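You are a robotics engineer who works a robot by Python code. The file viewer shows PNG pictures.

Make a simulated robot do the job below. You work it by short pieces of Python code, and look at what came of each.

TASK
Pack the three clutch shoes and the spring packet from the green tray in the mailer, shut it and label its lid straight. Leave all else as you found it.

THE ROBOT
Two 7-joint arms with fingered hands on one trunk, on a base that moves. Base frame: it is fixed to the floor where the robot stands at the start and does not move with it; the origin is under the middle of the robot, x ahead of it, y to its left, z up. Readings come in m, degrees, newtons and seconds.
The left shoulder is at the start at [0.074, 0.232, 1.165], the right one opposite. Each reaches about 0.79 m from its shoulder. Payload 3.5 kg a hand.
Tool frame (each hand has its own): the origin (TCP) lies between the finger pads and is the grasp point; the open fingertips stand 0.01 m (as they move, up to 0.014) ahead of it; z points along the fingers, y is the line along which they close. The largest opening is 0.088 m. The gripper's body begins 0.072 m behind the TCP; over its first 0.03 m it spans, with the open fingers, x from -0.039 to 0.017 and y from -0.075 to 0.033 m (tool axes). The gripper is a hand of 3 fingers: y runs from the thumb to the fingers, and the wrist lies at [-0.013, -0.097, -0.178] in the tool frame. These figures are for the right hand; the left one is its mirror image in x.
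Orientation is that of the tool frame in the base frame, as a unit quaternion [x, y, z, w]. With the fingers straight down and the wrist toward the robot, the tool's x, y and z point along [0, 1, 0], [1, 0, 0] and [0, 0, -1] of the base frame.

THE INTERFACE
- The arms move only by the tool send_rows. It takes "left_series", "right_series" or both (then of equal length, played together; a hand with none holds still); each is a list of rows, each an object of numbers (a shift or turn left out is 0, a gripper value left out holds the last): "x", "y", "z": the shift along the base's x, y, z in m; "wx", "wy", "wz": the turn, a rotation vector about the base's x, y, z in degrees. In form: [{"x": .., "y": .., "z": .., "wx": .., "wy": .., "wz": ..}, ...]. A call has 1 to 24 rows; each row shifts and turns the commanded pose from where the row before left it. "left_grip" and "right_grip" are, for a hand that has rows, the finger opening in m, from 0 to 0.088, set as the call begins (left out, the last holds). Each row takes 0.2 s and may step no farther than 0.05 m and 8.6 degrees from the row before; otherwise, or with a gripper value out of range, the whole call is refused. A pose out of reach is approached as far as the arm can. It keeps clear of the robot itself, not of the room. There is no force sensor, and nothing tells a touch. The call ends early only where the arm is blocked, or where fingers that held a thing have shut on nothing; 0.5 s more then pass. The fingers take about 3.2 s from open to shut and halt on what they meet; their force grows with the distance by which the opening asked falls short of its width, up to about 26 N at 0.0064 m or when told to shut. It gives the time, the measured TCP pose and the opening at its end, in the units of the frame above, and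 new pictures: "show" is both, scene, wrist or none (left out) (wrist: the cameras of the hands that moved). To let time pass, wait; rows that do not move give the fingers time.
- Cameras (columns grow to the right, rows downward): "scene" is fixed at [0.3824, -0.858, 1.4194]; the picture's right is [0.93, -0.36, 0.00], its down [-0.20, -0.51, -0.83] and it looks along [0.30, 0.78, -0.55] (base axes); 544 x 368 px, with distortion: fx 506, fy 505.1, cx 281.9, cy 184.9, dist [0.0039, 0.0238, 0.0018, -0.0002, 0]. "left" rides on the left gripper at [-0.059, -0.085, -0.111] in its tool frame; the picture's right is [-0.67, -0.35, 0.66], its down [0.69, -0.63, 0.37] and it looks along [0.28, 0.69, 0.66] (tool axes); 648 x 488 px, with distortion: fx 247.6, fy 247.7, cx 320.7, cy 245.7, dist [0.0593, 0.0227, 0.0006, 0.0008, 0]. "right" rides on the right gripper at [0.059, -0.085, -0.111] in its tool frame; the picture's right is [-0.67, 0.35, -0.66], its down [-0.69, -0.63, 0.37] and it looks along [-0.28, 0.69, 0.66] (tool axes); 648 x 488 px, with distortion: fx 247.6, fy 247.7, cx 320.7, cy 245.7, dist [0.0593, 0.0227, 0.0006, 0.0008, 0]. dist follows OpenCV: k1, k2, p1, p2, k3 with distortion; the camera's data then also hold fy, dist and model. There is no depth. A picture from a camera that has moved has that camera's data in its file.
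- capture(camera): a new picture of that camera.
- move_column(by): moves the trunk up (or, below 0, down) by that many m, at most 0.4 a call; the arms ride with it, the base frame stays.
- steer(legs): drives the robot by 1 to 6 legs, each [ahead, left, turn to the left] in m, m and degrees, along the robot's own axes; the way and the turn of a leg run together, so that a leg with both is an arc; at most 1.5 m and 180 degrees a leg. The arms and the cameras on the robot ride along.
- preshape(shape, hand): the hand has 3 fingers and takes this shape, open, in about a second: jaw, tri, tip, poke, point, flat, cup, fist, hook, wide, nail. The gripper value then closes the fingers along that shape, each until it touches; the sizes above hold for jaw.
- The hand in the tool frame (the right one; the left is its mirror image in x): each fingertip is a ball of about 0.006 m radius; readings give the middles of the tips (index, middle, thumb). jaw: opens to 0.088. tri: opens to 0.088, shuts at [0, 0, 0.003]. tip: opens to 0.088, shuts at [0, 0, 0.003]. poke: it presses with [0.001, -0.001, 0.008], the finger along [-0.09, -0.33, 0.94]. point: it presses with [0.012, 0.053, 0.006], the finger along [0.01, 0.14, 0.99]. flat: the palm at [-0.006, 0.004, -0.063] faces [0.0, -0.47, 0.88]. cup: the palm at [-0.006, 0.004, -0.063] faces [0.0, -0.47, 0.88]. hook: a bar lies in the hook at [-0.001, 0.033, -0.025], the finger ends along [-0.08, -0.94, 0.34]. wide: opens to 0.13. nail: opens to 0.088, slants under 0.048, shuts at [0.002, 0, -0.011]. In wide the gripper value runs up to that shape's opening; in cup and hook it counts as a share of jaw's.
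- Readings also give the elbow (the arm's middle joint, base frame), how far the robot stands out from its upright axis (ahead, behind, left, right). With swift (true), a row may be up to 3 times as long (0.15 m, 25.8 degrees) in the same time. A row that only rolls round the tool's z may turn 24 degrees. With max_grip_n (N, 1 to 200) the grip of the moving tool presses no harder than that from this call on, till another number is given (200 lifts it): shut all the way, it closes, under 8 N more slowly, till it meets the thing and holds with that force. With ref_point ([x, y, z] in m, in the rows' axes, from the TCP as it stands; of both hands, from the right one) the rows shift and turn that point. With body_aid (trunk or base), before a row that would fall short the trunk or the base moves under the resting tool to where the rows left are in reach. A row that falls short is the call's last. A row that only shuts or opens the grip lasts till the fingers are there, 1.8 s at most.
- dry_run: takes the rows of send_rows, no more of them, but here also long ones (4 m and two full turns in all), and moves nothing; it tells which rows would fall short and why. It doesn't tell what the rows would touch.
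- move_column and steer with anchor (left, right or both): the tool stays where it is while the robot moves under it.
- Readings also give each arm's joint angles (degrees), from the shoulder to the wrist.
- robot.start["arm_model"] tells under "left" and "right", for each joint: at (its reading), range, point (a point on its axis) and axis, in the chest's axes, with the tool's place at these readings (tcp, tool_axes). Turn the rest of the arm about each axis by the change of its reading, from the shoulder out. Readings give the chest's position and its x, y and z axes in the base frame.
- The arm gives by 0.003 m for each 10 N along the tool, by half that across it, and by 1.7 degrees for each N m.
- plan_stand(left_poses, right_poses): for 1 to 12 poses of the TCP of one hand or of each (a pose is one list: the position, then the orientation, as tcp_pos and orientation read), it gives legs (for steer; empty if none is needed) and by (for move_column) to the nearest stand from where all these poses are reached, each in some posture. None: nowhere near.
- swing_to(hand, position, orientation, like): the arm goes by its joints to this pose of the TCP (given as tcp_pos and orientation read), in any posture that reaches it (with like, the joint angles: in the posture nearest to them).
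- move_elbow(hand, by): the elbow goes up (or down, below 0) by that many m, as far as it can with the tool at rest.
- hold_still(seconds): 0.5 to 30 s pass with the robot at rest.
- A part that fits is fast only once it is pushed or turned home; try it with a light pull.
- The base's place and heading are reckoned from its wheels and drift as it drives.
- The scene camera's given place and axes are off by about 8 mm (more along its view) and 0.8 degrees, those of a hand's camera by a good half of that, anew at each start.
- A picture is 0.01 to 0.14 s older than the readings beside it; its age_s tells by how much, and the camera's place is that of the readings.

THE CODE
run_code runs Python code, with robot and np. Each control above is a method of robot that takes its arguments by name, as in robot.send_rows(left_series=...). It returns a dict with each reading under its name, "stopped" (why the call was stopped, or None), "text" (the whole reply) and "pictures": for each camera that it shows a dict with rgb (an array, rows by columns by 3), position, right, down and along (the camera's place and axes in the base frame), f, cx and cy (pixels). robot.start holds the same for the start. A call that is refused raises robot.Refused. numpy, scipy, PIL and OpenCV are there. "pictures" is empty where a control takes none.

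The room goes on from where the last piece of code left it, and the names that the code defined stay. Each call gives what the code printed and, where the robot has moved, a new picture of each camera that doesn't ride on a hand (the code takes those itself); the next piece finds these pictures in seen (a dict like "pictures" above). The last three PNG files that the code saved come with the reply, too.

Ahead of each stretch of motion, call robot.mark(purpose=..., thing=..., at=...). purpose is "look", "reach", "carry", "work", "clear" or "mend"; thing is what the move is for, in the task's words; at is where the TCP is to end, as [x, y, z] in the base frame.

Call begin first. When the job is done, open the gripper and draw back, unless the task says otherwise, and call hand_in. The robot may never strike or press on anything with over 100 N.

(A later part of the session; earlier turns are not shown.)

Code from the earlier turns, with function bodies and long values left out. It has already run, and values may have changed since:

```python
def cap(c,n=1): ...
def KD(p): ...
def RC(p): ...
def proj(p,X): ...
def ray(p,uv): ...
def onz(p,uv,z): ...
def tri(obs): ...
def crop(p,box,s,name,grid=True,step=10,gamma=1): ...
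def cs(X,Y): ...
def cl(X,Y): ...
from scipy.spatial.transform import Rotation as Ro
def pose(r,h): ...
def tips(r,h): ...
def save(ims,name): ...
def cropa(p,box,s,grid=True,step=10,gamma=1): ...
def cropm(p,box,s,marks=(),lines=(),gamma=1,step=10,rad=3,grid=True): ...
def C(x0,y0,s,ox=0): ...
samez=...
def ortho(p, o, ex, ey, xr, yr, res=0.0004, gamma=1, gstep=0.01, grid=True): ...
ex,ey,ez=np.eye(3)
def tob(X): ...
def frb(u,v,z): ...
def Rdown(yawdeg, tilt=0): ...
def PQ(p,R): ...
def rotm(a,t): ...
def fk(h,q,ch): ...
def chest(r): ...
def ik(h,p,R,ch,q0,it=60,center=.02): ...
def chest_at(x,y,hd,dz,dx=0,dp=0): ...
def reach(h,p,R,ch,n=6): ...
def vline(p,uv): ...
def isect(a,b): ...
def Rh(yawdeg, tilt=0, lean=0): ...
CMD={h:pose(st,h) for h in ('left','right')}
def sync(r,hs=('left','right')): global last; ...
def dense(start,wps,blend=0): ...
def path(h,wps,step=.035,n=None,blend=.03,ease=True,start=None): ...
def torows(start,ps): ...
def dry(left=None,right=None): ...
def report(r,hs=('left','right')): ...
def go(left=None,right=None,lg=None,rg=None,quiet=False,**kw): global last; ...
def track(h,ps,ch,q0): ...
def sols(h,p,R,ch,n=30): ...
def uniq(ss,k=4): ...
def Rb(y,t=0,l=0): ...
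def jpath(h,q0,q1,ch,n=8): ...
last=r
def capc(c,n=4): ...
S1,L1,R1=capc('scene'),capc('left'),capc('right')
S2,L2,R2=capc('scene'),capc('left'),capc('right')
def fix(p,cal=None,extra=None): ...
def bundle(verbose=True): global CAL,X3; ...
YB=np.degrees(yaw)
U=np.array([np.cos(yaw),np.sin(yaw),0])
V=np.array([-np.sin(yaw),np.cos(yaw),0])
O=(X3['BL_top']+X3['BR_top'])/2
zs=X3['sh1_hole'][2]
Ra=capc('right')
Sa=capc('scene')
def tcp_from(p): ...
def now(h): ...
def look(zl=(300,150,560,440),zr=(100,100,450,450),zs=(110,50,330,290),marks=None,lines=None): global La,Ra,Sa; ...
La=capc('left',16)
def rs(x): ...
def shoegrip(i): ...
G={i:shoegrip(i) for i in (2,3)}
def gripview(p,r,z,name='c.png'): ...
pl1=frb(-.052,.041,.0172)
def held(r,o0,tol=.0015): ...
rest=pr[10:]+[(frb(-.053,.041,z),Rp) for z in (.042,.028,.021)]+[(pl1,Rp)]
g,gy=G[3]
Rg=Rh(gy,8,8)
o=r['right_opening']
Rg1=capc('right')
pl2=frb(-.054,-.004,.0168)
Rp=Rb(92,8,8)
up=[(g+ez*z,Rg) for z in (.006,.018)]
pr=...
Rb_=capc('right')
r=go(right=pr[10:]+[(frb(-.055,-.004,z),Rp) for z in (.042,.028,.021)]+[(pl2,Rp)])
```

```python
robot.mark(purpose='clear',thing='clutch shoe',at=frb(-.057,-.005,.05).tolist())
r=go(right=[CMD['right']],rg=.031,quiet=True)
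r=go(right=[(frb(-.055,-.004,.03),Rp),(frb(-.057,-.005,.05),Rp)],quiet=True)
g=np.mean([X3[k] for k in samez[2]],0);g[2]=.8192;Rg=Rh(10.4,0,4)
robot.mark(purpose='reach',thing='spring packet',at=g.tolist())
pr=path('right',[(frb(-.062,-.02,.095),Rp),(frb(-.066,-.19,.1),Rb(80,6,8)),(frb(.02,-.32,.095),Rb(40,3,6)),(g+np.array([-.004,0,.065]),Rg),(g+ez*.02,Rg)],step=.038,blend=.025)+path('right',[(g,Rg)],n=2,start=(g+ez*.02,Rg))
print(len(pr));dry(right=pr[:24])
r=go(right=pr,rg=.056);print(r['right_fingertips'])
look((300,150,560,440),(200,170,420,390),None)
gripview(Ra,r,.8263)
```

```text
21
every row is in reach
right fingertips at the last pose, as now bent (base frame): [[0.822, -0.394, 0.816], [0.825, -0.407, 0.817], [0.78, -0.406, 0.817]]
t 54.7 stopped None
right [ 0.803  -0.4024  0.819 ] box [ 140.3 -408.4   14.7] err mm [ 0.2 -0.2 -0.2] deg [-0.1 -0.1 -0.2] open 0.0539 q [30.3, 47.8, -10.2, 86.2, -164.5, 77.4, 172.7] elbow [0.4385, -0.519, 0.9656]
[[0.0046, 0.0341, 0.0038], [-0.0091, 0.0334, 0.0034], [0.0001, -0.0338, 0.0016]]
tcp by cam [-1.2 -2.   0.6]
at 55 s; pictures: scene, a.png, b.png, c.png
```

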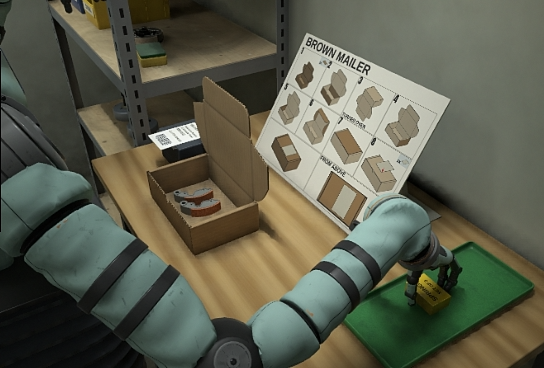

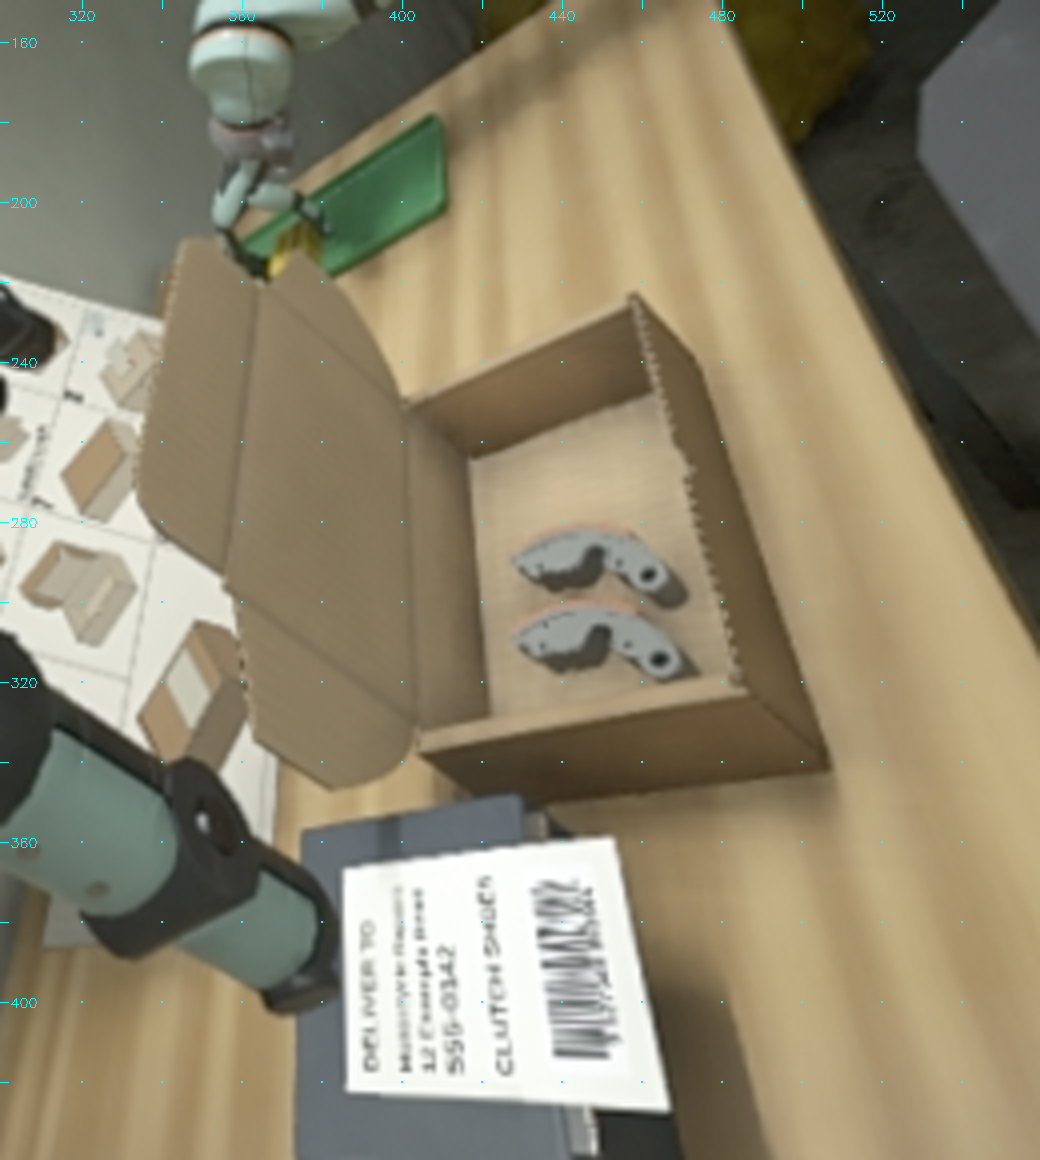

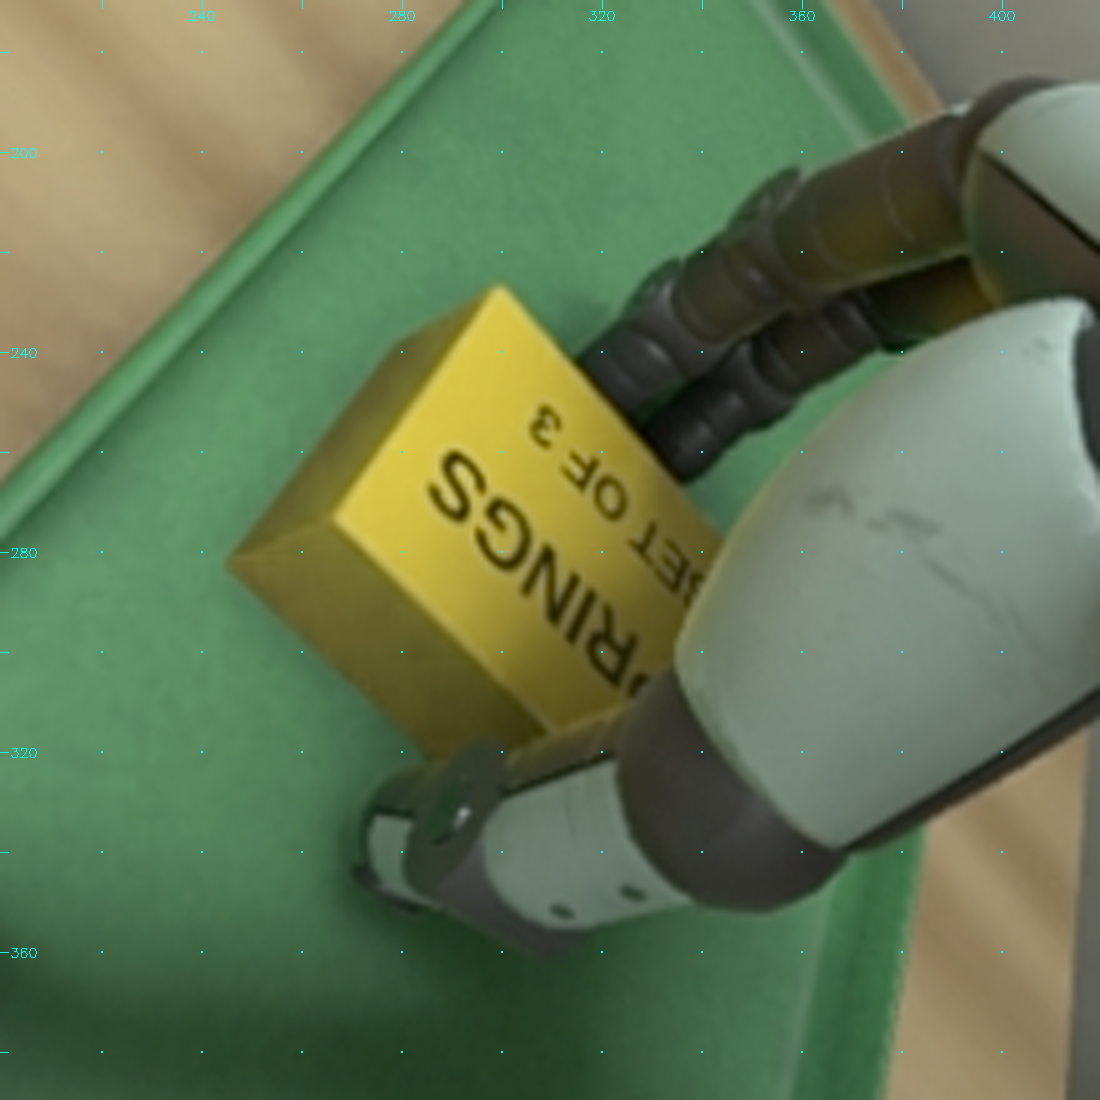

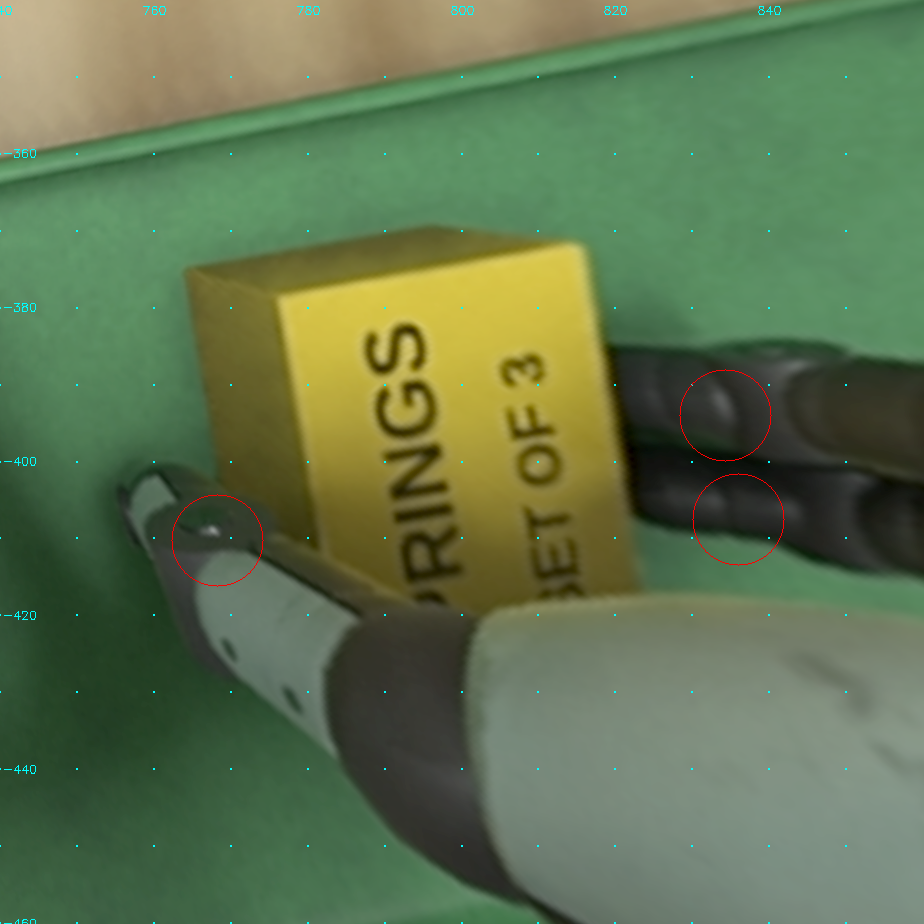

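```python
a=ortho(fix(La),O+ez*.021,-V,U,(-.12,.12),(-.14,.01),.0003,gamma=.7)
b=ortho(fix(Sa),O+ez*.021,-V,U,(-.12,.12),(-.14,.01),.0003,gamma=.7)
save([a,b],'a.png')
pl3=frb(-.062,.025,.0352);Rp=Rb(70,0,4)
up=[(g+ez*z,Rg) for z in (.006,.018)]
pr=up+path('right',[(g+np.array([-.012,0,.036]),Rh(15,0,4)),(frb(.03,-.32,.054),Rb(45,0,4)),(frb(-.06,-.22,.06),Rb(75,0,4)),(frb(-.066,-.165,.098),Rb(78,0,4)),(frb(-.063,.02,.098),Rp),(frb(-.062,.025,.06),Rp)],step=.032,blend=.025,start=up[-1])
print(len(pr));dry(right=pr[:24])
```

```text
24
every row is in reach
right fingertips at the last pose, as now bent (base frame): [[0.518, 0.016, 0.861], [0.532, 0.013, 0.862], [0.513, -0.052, 0.862]]
at 55 s; pictures: scene, a.png
```

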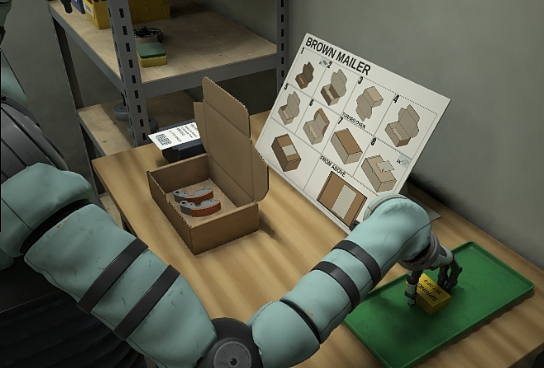

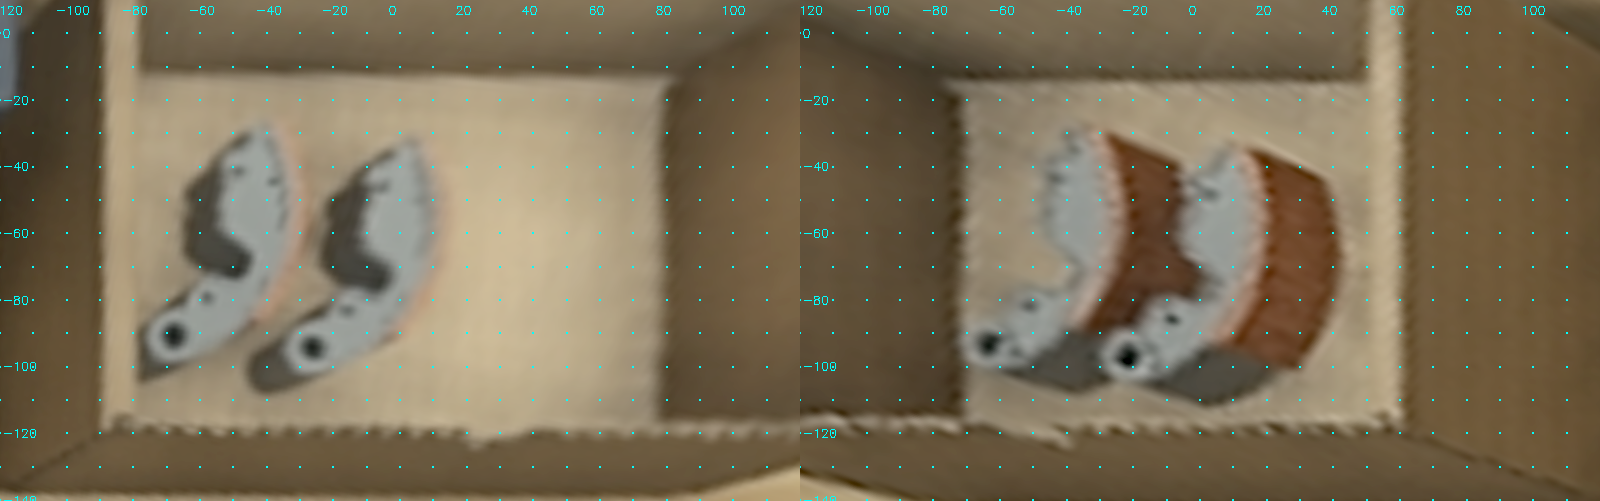

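```python
r=go(right=[CMD['right']],rg=0.0,max_grip_n=8,quiet=True);held(r,.039,.004);o=r['right_opening']
pl3=frb(-.067,.022,.0335)
robot.mark(purpose='carry',thing='spring packet',at=pl3.tolist())
pr=up+path('right',[(g+np.array([-.012,0,.036]),Rh(15,0,4)),(frb(.03,-.32,.054),Rb(45,0,4)),(frb(-.06,-.22,.06),Rb(75,0,4)),(frb(-.066,-.165,.098),Rb(78,0,4)),(frb(-.067,.018,.098),Rp),(frb(-.067,.022,.06),Rp)],step=.032,blend=.025,start=up[-1])
r=go(right=pr[:11]);held(r,o)
assert r['right_elbow'][2]>.93
r=go(right=pr[11:]+[(frb(-.067,.022,z),Rp) for z in (.045,.037)]+[(pl3,Rp)]);held(r,o)
look(zr=(150,100,450,400),zs=None)
```

```text
[[0.0051, 0.0231, 0.0027], [-0.0082, 0.0231, 0.0033], [-0.0001, -0.0257, 0.0022]] 0.0355
t 59.0 stopped None
right [ 0.6462 -0.3139  0.8607] box [   4.3 -290.5   56.4] err mm [-0.3  1.   0.7] deg [-0.  -0.3  0.1] open 0.0354 q [16.1, 59.0, -8.4, 115.9, -130.1, 79.4, 133.1] elbow [0.3807, -0.5786, 0.9912]
[[0.0051, 0.0231, 0.0027], [-0.0082, 0.0231, 0.0033], [-0.0001, -0.0257, 0.0022]] 0.0354
t 63.3 stopped None
right [ 0.5128 -0.0228  0.8375] box [-68.6  21.3  33.2] err mm [-1.4 -0.9 -0.3] deg [ 0.1 -0.1  0. ] open 0.0339 q [47.0, 30.0, -54.8, 120.6, -164.1, 86.2, 165.0] elbow [0.4923, -0.3975, 0.9455]
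[[0.0051, 0.0231, 0.0027], [-0.0097, 0.0231, 0.0036], [0.0008, -0.0247, 0.0035]] 0.0339
Traceback (most recent call last):
  File "code41", line 8, in <module>
    r=go(right=pr[11:]+[(frb(-.067,.022,z),Rp) for z in (.045,.037)]+[(pl3,Rp)]);held(r,o)
                                                                                 ~~~~^^^^^
  File "code35", line 4, in held
    assert r['right_opening']>o0-tol and f[0][0]-f[1][0]>.0115,'grip changed'
           ^^^^^^^^^^^^^^^^^^^^^^^^^^^^^^^^^^^^^^^^^^^^^^^^^^^
AssertionError: grip changed
at 63 s; pictures: scene
```

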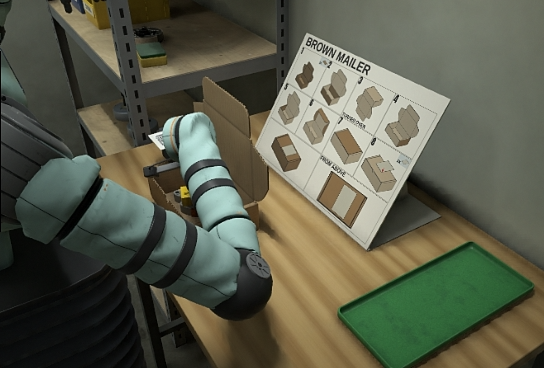

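```python
look(zl=(380,220,520,360),zr=(150,100,450,400),zs=(320,230,544,368))
Stray0=Sa
```

```text
at 63 s; pictures: a.png, b.png, c.png
```

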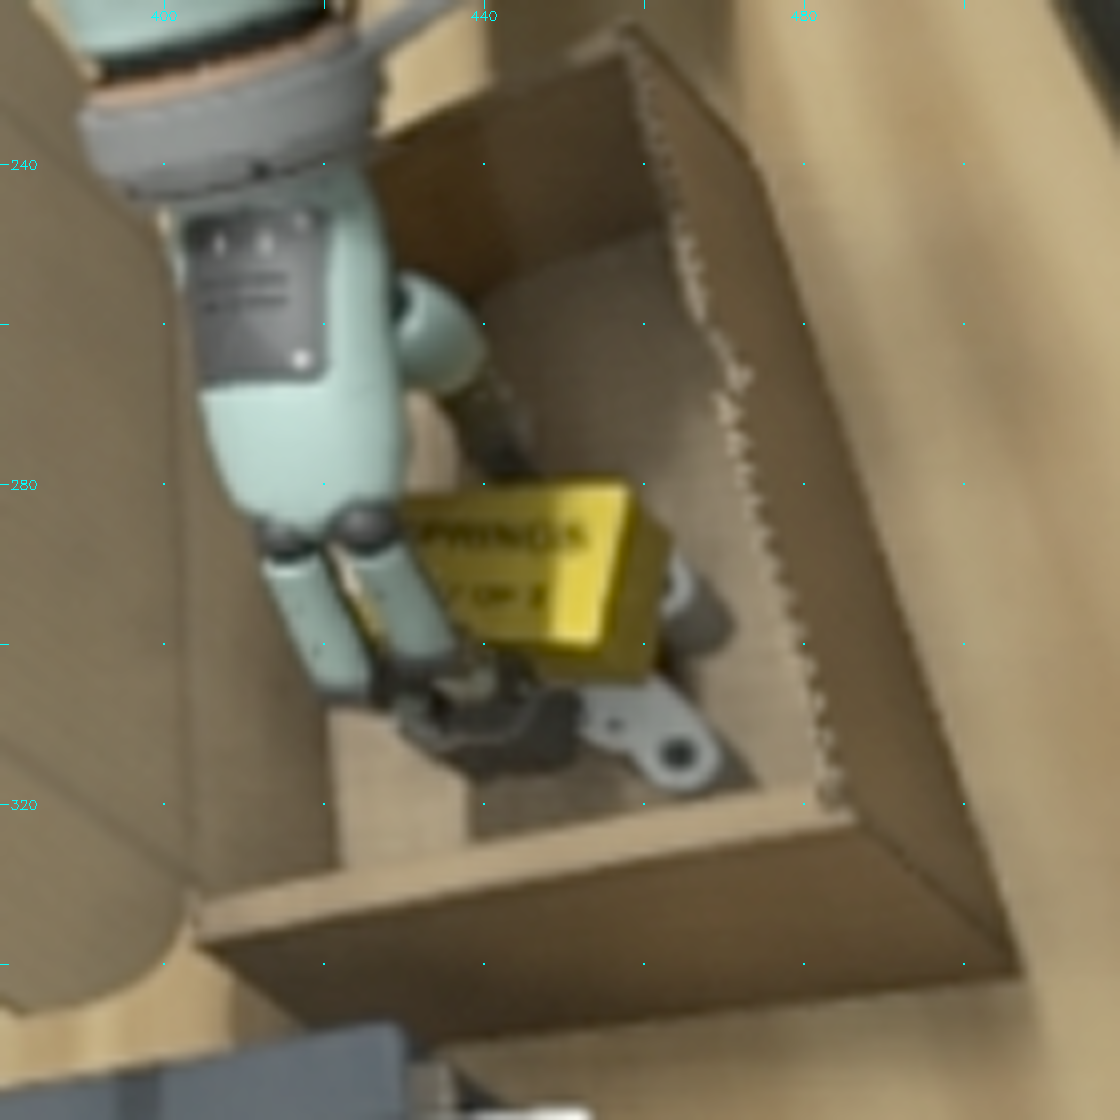

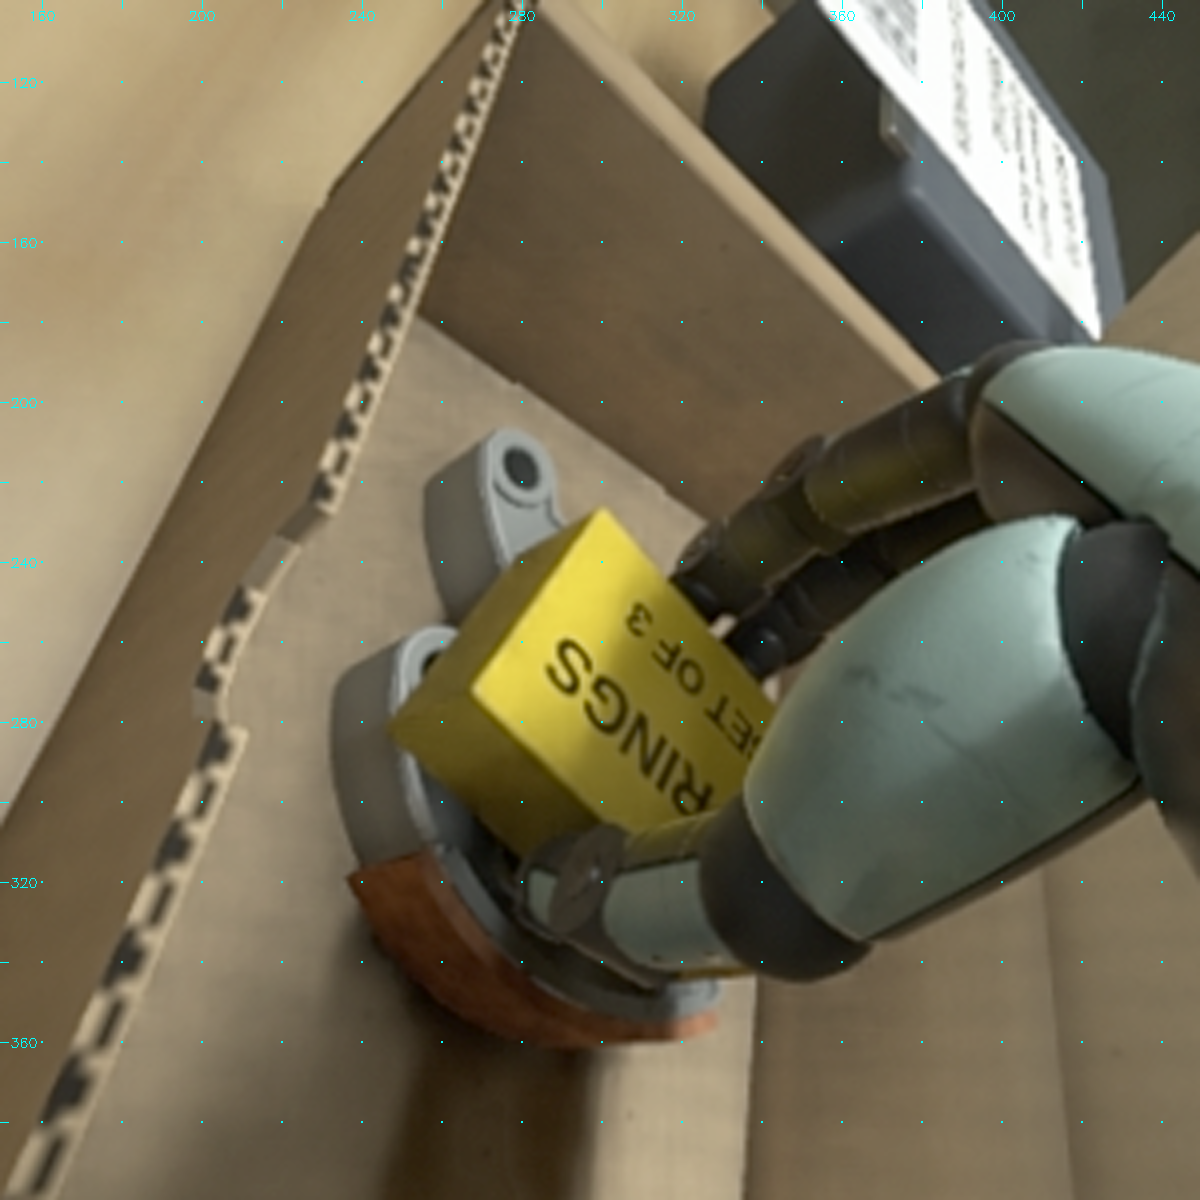

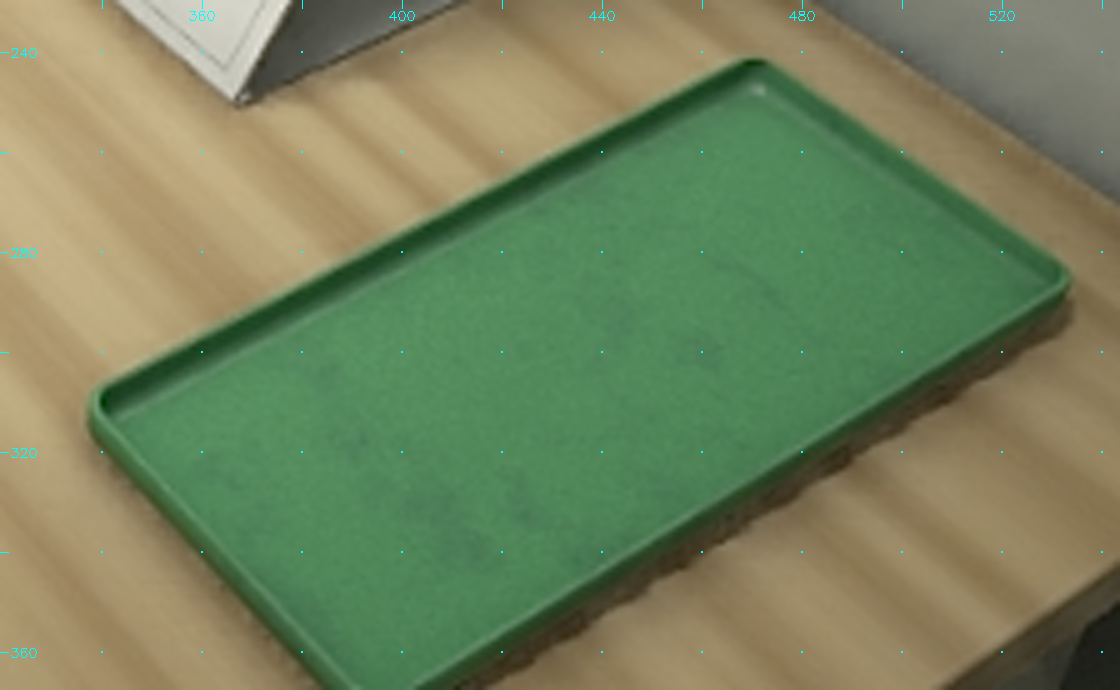

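```python
robot.mark(purpose='clear',thing='spring packet',at=frb(-.07,-.17,.11).tolist())
r=go(right=[CMD['right']],rg=.05,quiet=True)
r=go(right=path('right',[(frb(-.068,.02,.075),Rp),(frb(-.07,-.03,.105),Rb(75,0,4)),(frb(-.07,-.17,.115),Rb(75,0,4))],step=.036,blend=.02))
look(zl=(380,220,520,360),zr=None,zs=None)
ims=[]
for p in (Stray0,R2,R1):
    ims.append(ortho(fix(p),O+ez*.012,-V,U,(.32,.51),(-.04,.32),.00035,gamma=.7))
save(ims,'b.png')
```

```text
t 66.5 stopped None
right [ 0.5476 -0.2131  0.9186] box [ -72.3 -172.1  114.3] err mm [-1.9 -2.5 -0.7] deg [ 0.  -0.1 -0. ] open 0.0501 q [31.2, 63.5, -22.7, 134.9, -125.2, 82.9, 141.2] elbow [0.4348, -0.5646, 1.0217]
at 66 s; pictures: scene, a.png, b.png
```

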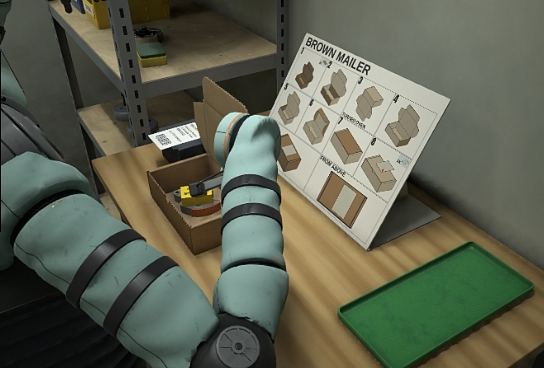

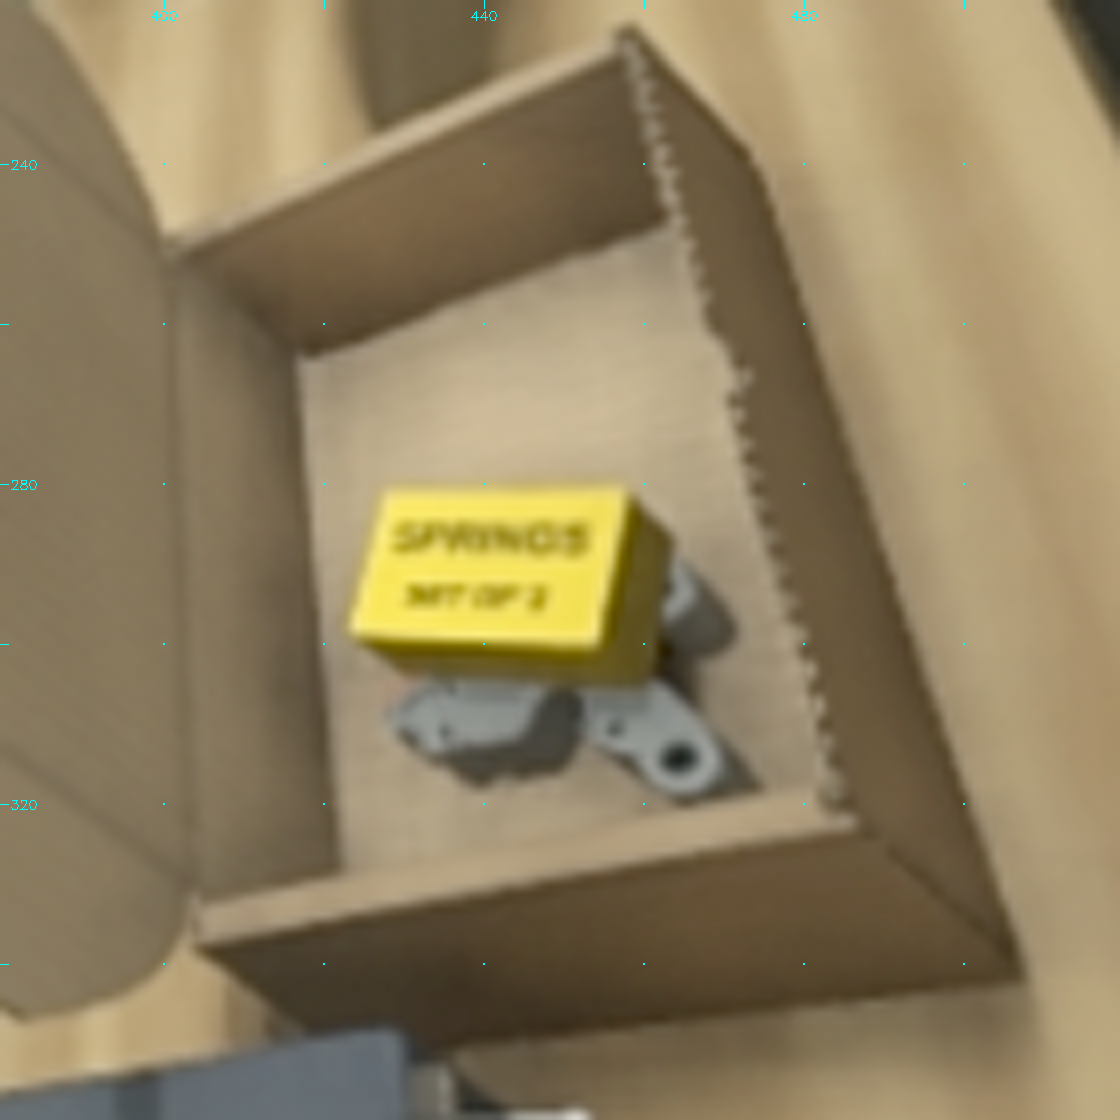

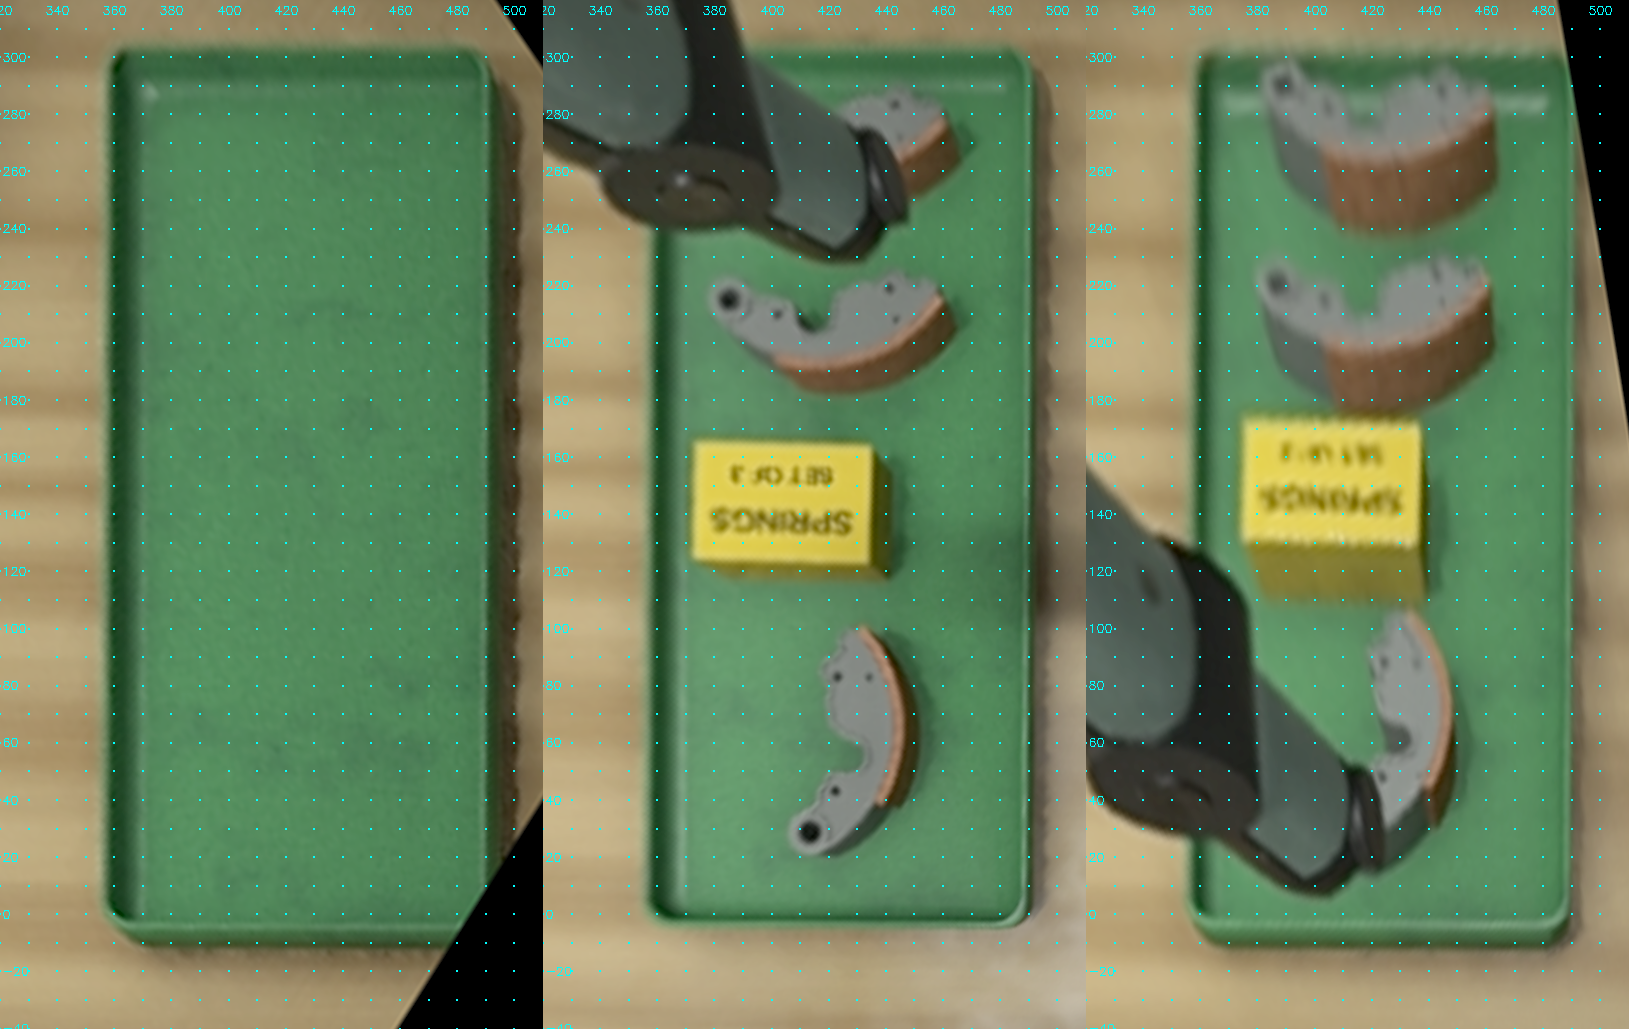

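```python
def Rz_up(yawdeg,pitch,roll=0):
    # palm up: tool z heads yawdeg (box frame), pitch>0 points down; thumb on top
    R=np.array([[0,-1,0],[0,0,-1],[1,0,0.]]).T
    return Ro.from_euler('z',yawdeg+YB,degrees=True).as_matrix()@Ro.from_euler('y',pitch,degrees=True).as_matrix()@Ro.from_euler('x',roll,degrees=True).as_matrix()@R
ch=chest(last)
print(uniq(sols('right',frb(-.235,-.424,.001),Rz_up(0,-5),ch,20),5))
Rt=Rb(30,-4,0);ti=np.array([.005,.031,.003])
def tipat(u,v,z,R,t): return frb(u,v,z)-R@t
p0=tipat(.009,-.424,.0095,Rt,ti)
robot.mark(purpose='mend',thing='green tray',at=p0.tolist())
pr=path('right',[(frb(-.05,-.30,.09),Rb(55,-2,2)),(p0+ez*.04,Rt),(p0+ez*.012,Rt)],step=.036,blend=.03)+[(p0+ez*.004,Rt),(p0,Rt)]
dry(right=pr+[(p0-U*.29,Rt)])
```

```text
[(17, [-37.0, 89.0, -46.0, 127.0, -60.0, -67.0, -21.0], [0.25, -0.65, 1.14]), (16, [154.0, 128.0, 119.0, 120.0, -62.0, -73.0, -14.0], [0.28, -0.63, 1.15]), (16, [154.0, 128.0, 118.0, 120.0, 77.0, 73.0, 125.0], [0.28, -0.63, 1.15]), (16, [-5.0, 94.0, -84.0, 128.0, 80.0, 81.0, 120.0], [0.31, -0.64, 1.14]), (16, [-7.0, 94.0, -82.0, 128.0, -53.0, -81.0, -13.0], [0.31, -0.64, 1.14])]
every row is in reach
right fingertips at the last pose, as now bent (base frame): [[0.393, -0.502, 0.813], [0.403, -0.513, 0.813], [0.349, -0.547, 0.818]]
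at 66 s; pictures: scene
```

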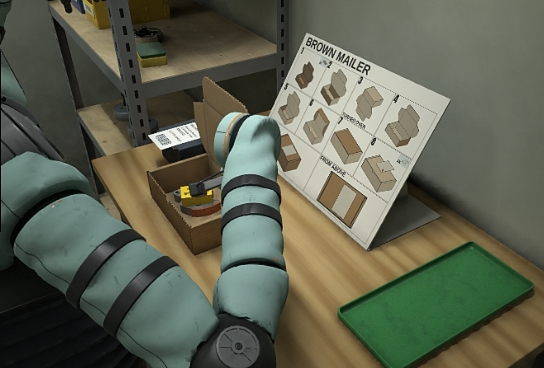

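```python
p0=tipat(.012,-.424,.0098,Rt,ti)
pr=path('right',[(frb(-.05,-.30,.09),Rb(55,-2,2)),(p0+ez*.04,Rt),(p0+ez*.012,Rt)],step=.036,blend=.03)+[(p0+ez*.004,Rt),(p0,Rt)]
r=go(right=pr)
Rp0=capc('right')
r=go(right=[(p0-U*d,Rt) for d in (.004,.008,.011)]);print(r['right_fingertips'])
look(None,None,None)
save([cropm(Rp0,(220,170,400,380),4,gamma=.7),cropm(Ra,(220,170,400,380),4,gamma=.7)],'a.png')
save([ortho(fix(p),O+ez*.012,-V,U,(.32,.51),(-.04,.32),.00035,gamma=.7) for p in (Stray0,Sa)],'b.png')
```

```text
t 69.8 stopped None
right [ 0.6611 -0.4677  0.8196] box [ -11.7 -444.2   15.3] err mm [ 0.4 -0.4  0.4] deg [-0.1  0.   0.1] open 0.0501 q [1.5, 68.2, 0.3, 101.1, -118.5, 66.9, 138.3] elbow [0.3282, -0.6165, 1.0286]
t 70.6 stopped None
right [ 0.6492 -0.4695  0.8198] box [ -23.8 -443.6   15.5] err mm [-0.7 -0.   0.6] deg [-0.1  0.   0.1] open 0.0502 q [-1.5, 68.3, 2.1, 103.2, -118.4, 66.2, 138.8] elbow [0.3208, -0.6204, 1.0303]
[[0.0056, 0.0314, 0.0035], [-0.0105, 0.0306, 0.0046], [0.0003, -0.0325, 0.0029]]
at 71 s; pictures: scene, a.png, b.png
```

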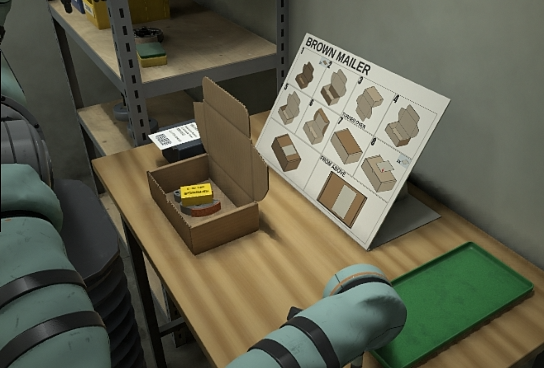

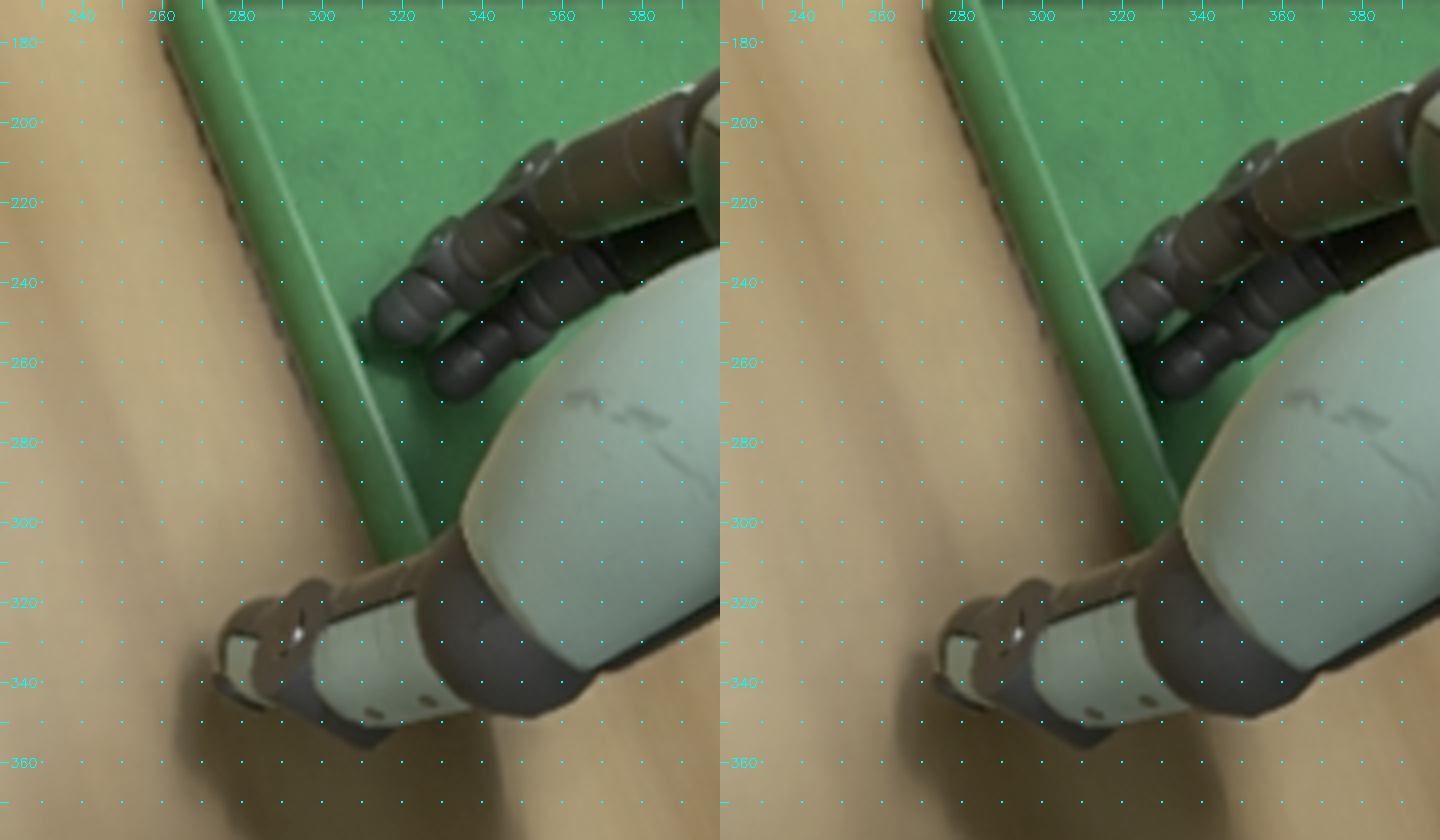

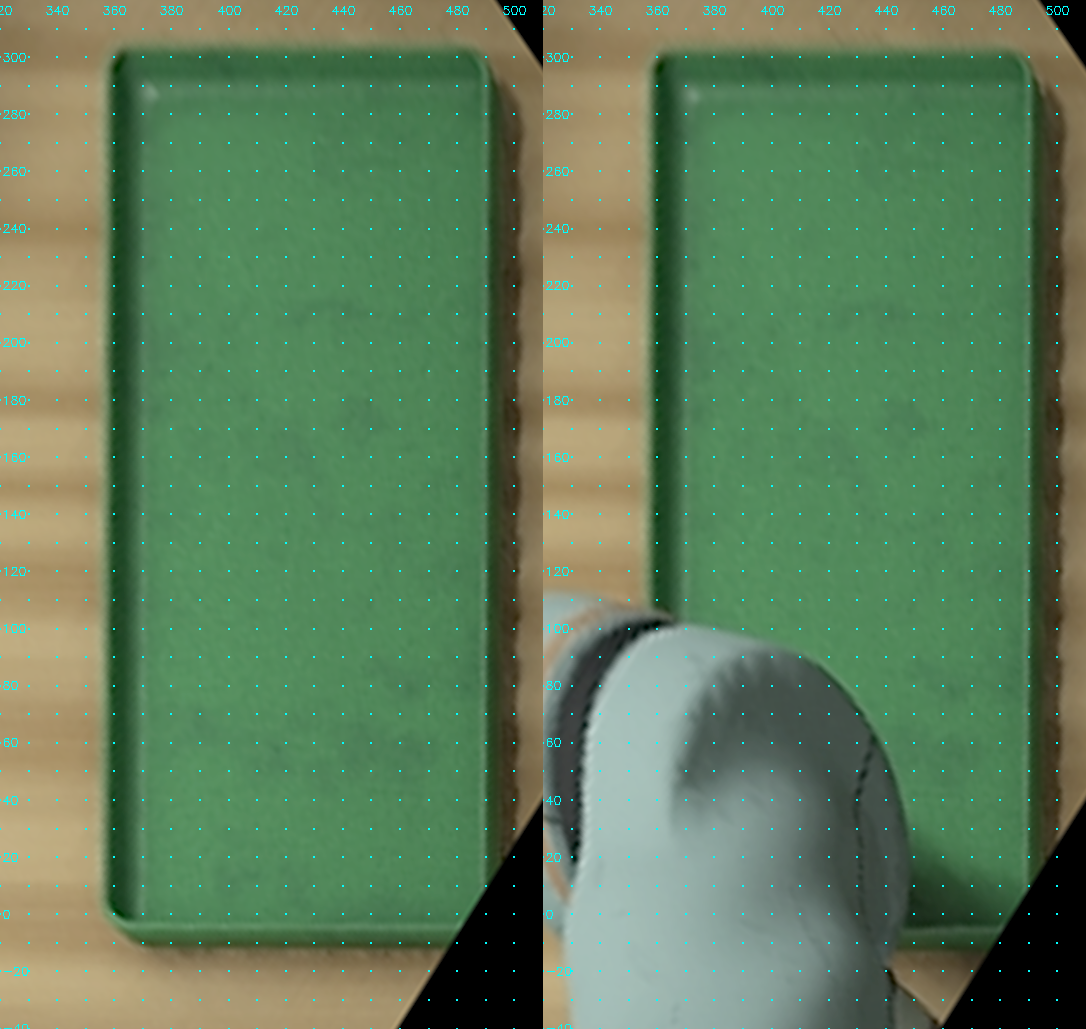

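```python
p1=p0-U*.29
robot.mark(purpose='mend',thing='green tray',at=p1.tolist())
pr=path('right',[(p1,Rt)],step=.022)
r=go(right=pr[:5]);print(r['right_fingertips'])
look(None,(0,0,648,488),None)
save([ortho(fix(p),O+ez*.012,-V,U,(.30,.55),(-.32,.32),.0006,gamma=.7) for p in (Ra,Sa)],'a.png')
```

```text
t 72.1 stopped None
right [ 0.5529 -0.4911  0.8187] box [-122.4 -445.6   14.4] err mm [-0.4 -2.  -0.5] deg [-0.2 -0.1  0.1] open 0.0506 q [-27.7, 65.3, 19.2, 117.6, -116.4, 62.2, 137.5] elbow [0.2239, -0.6327, 1.0483]
[[0.0056, 0.0314, 0.0035], [-0.0105, 0.0306, 0.0046], [0.0003, -0.0325, 0.0029]]
at 72 s; pictures: scene, b.png, a.png
```

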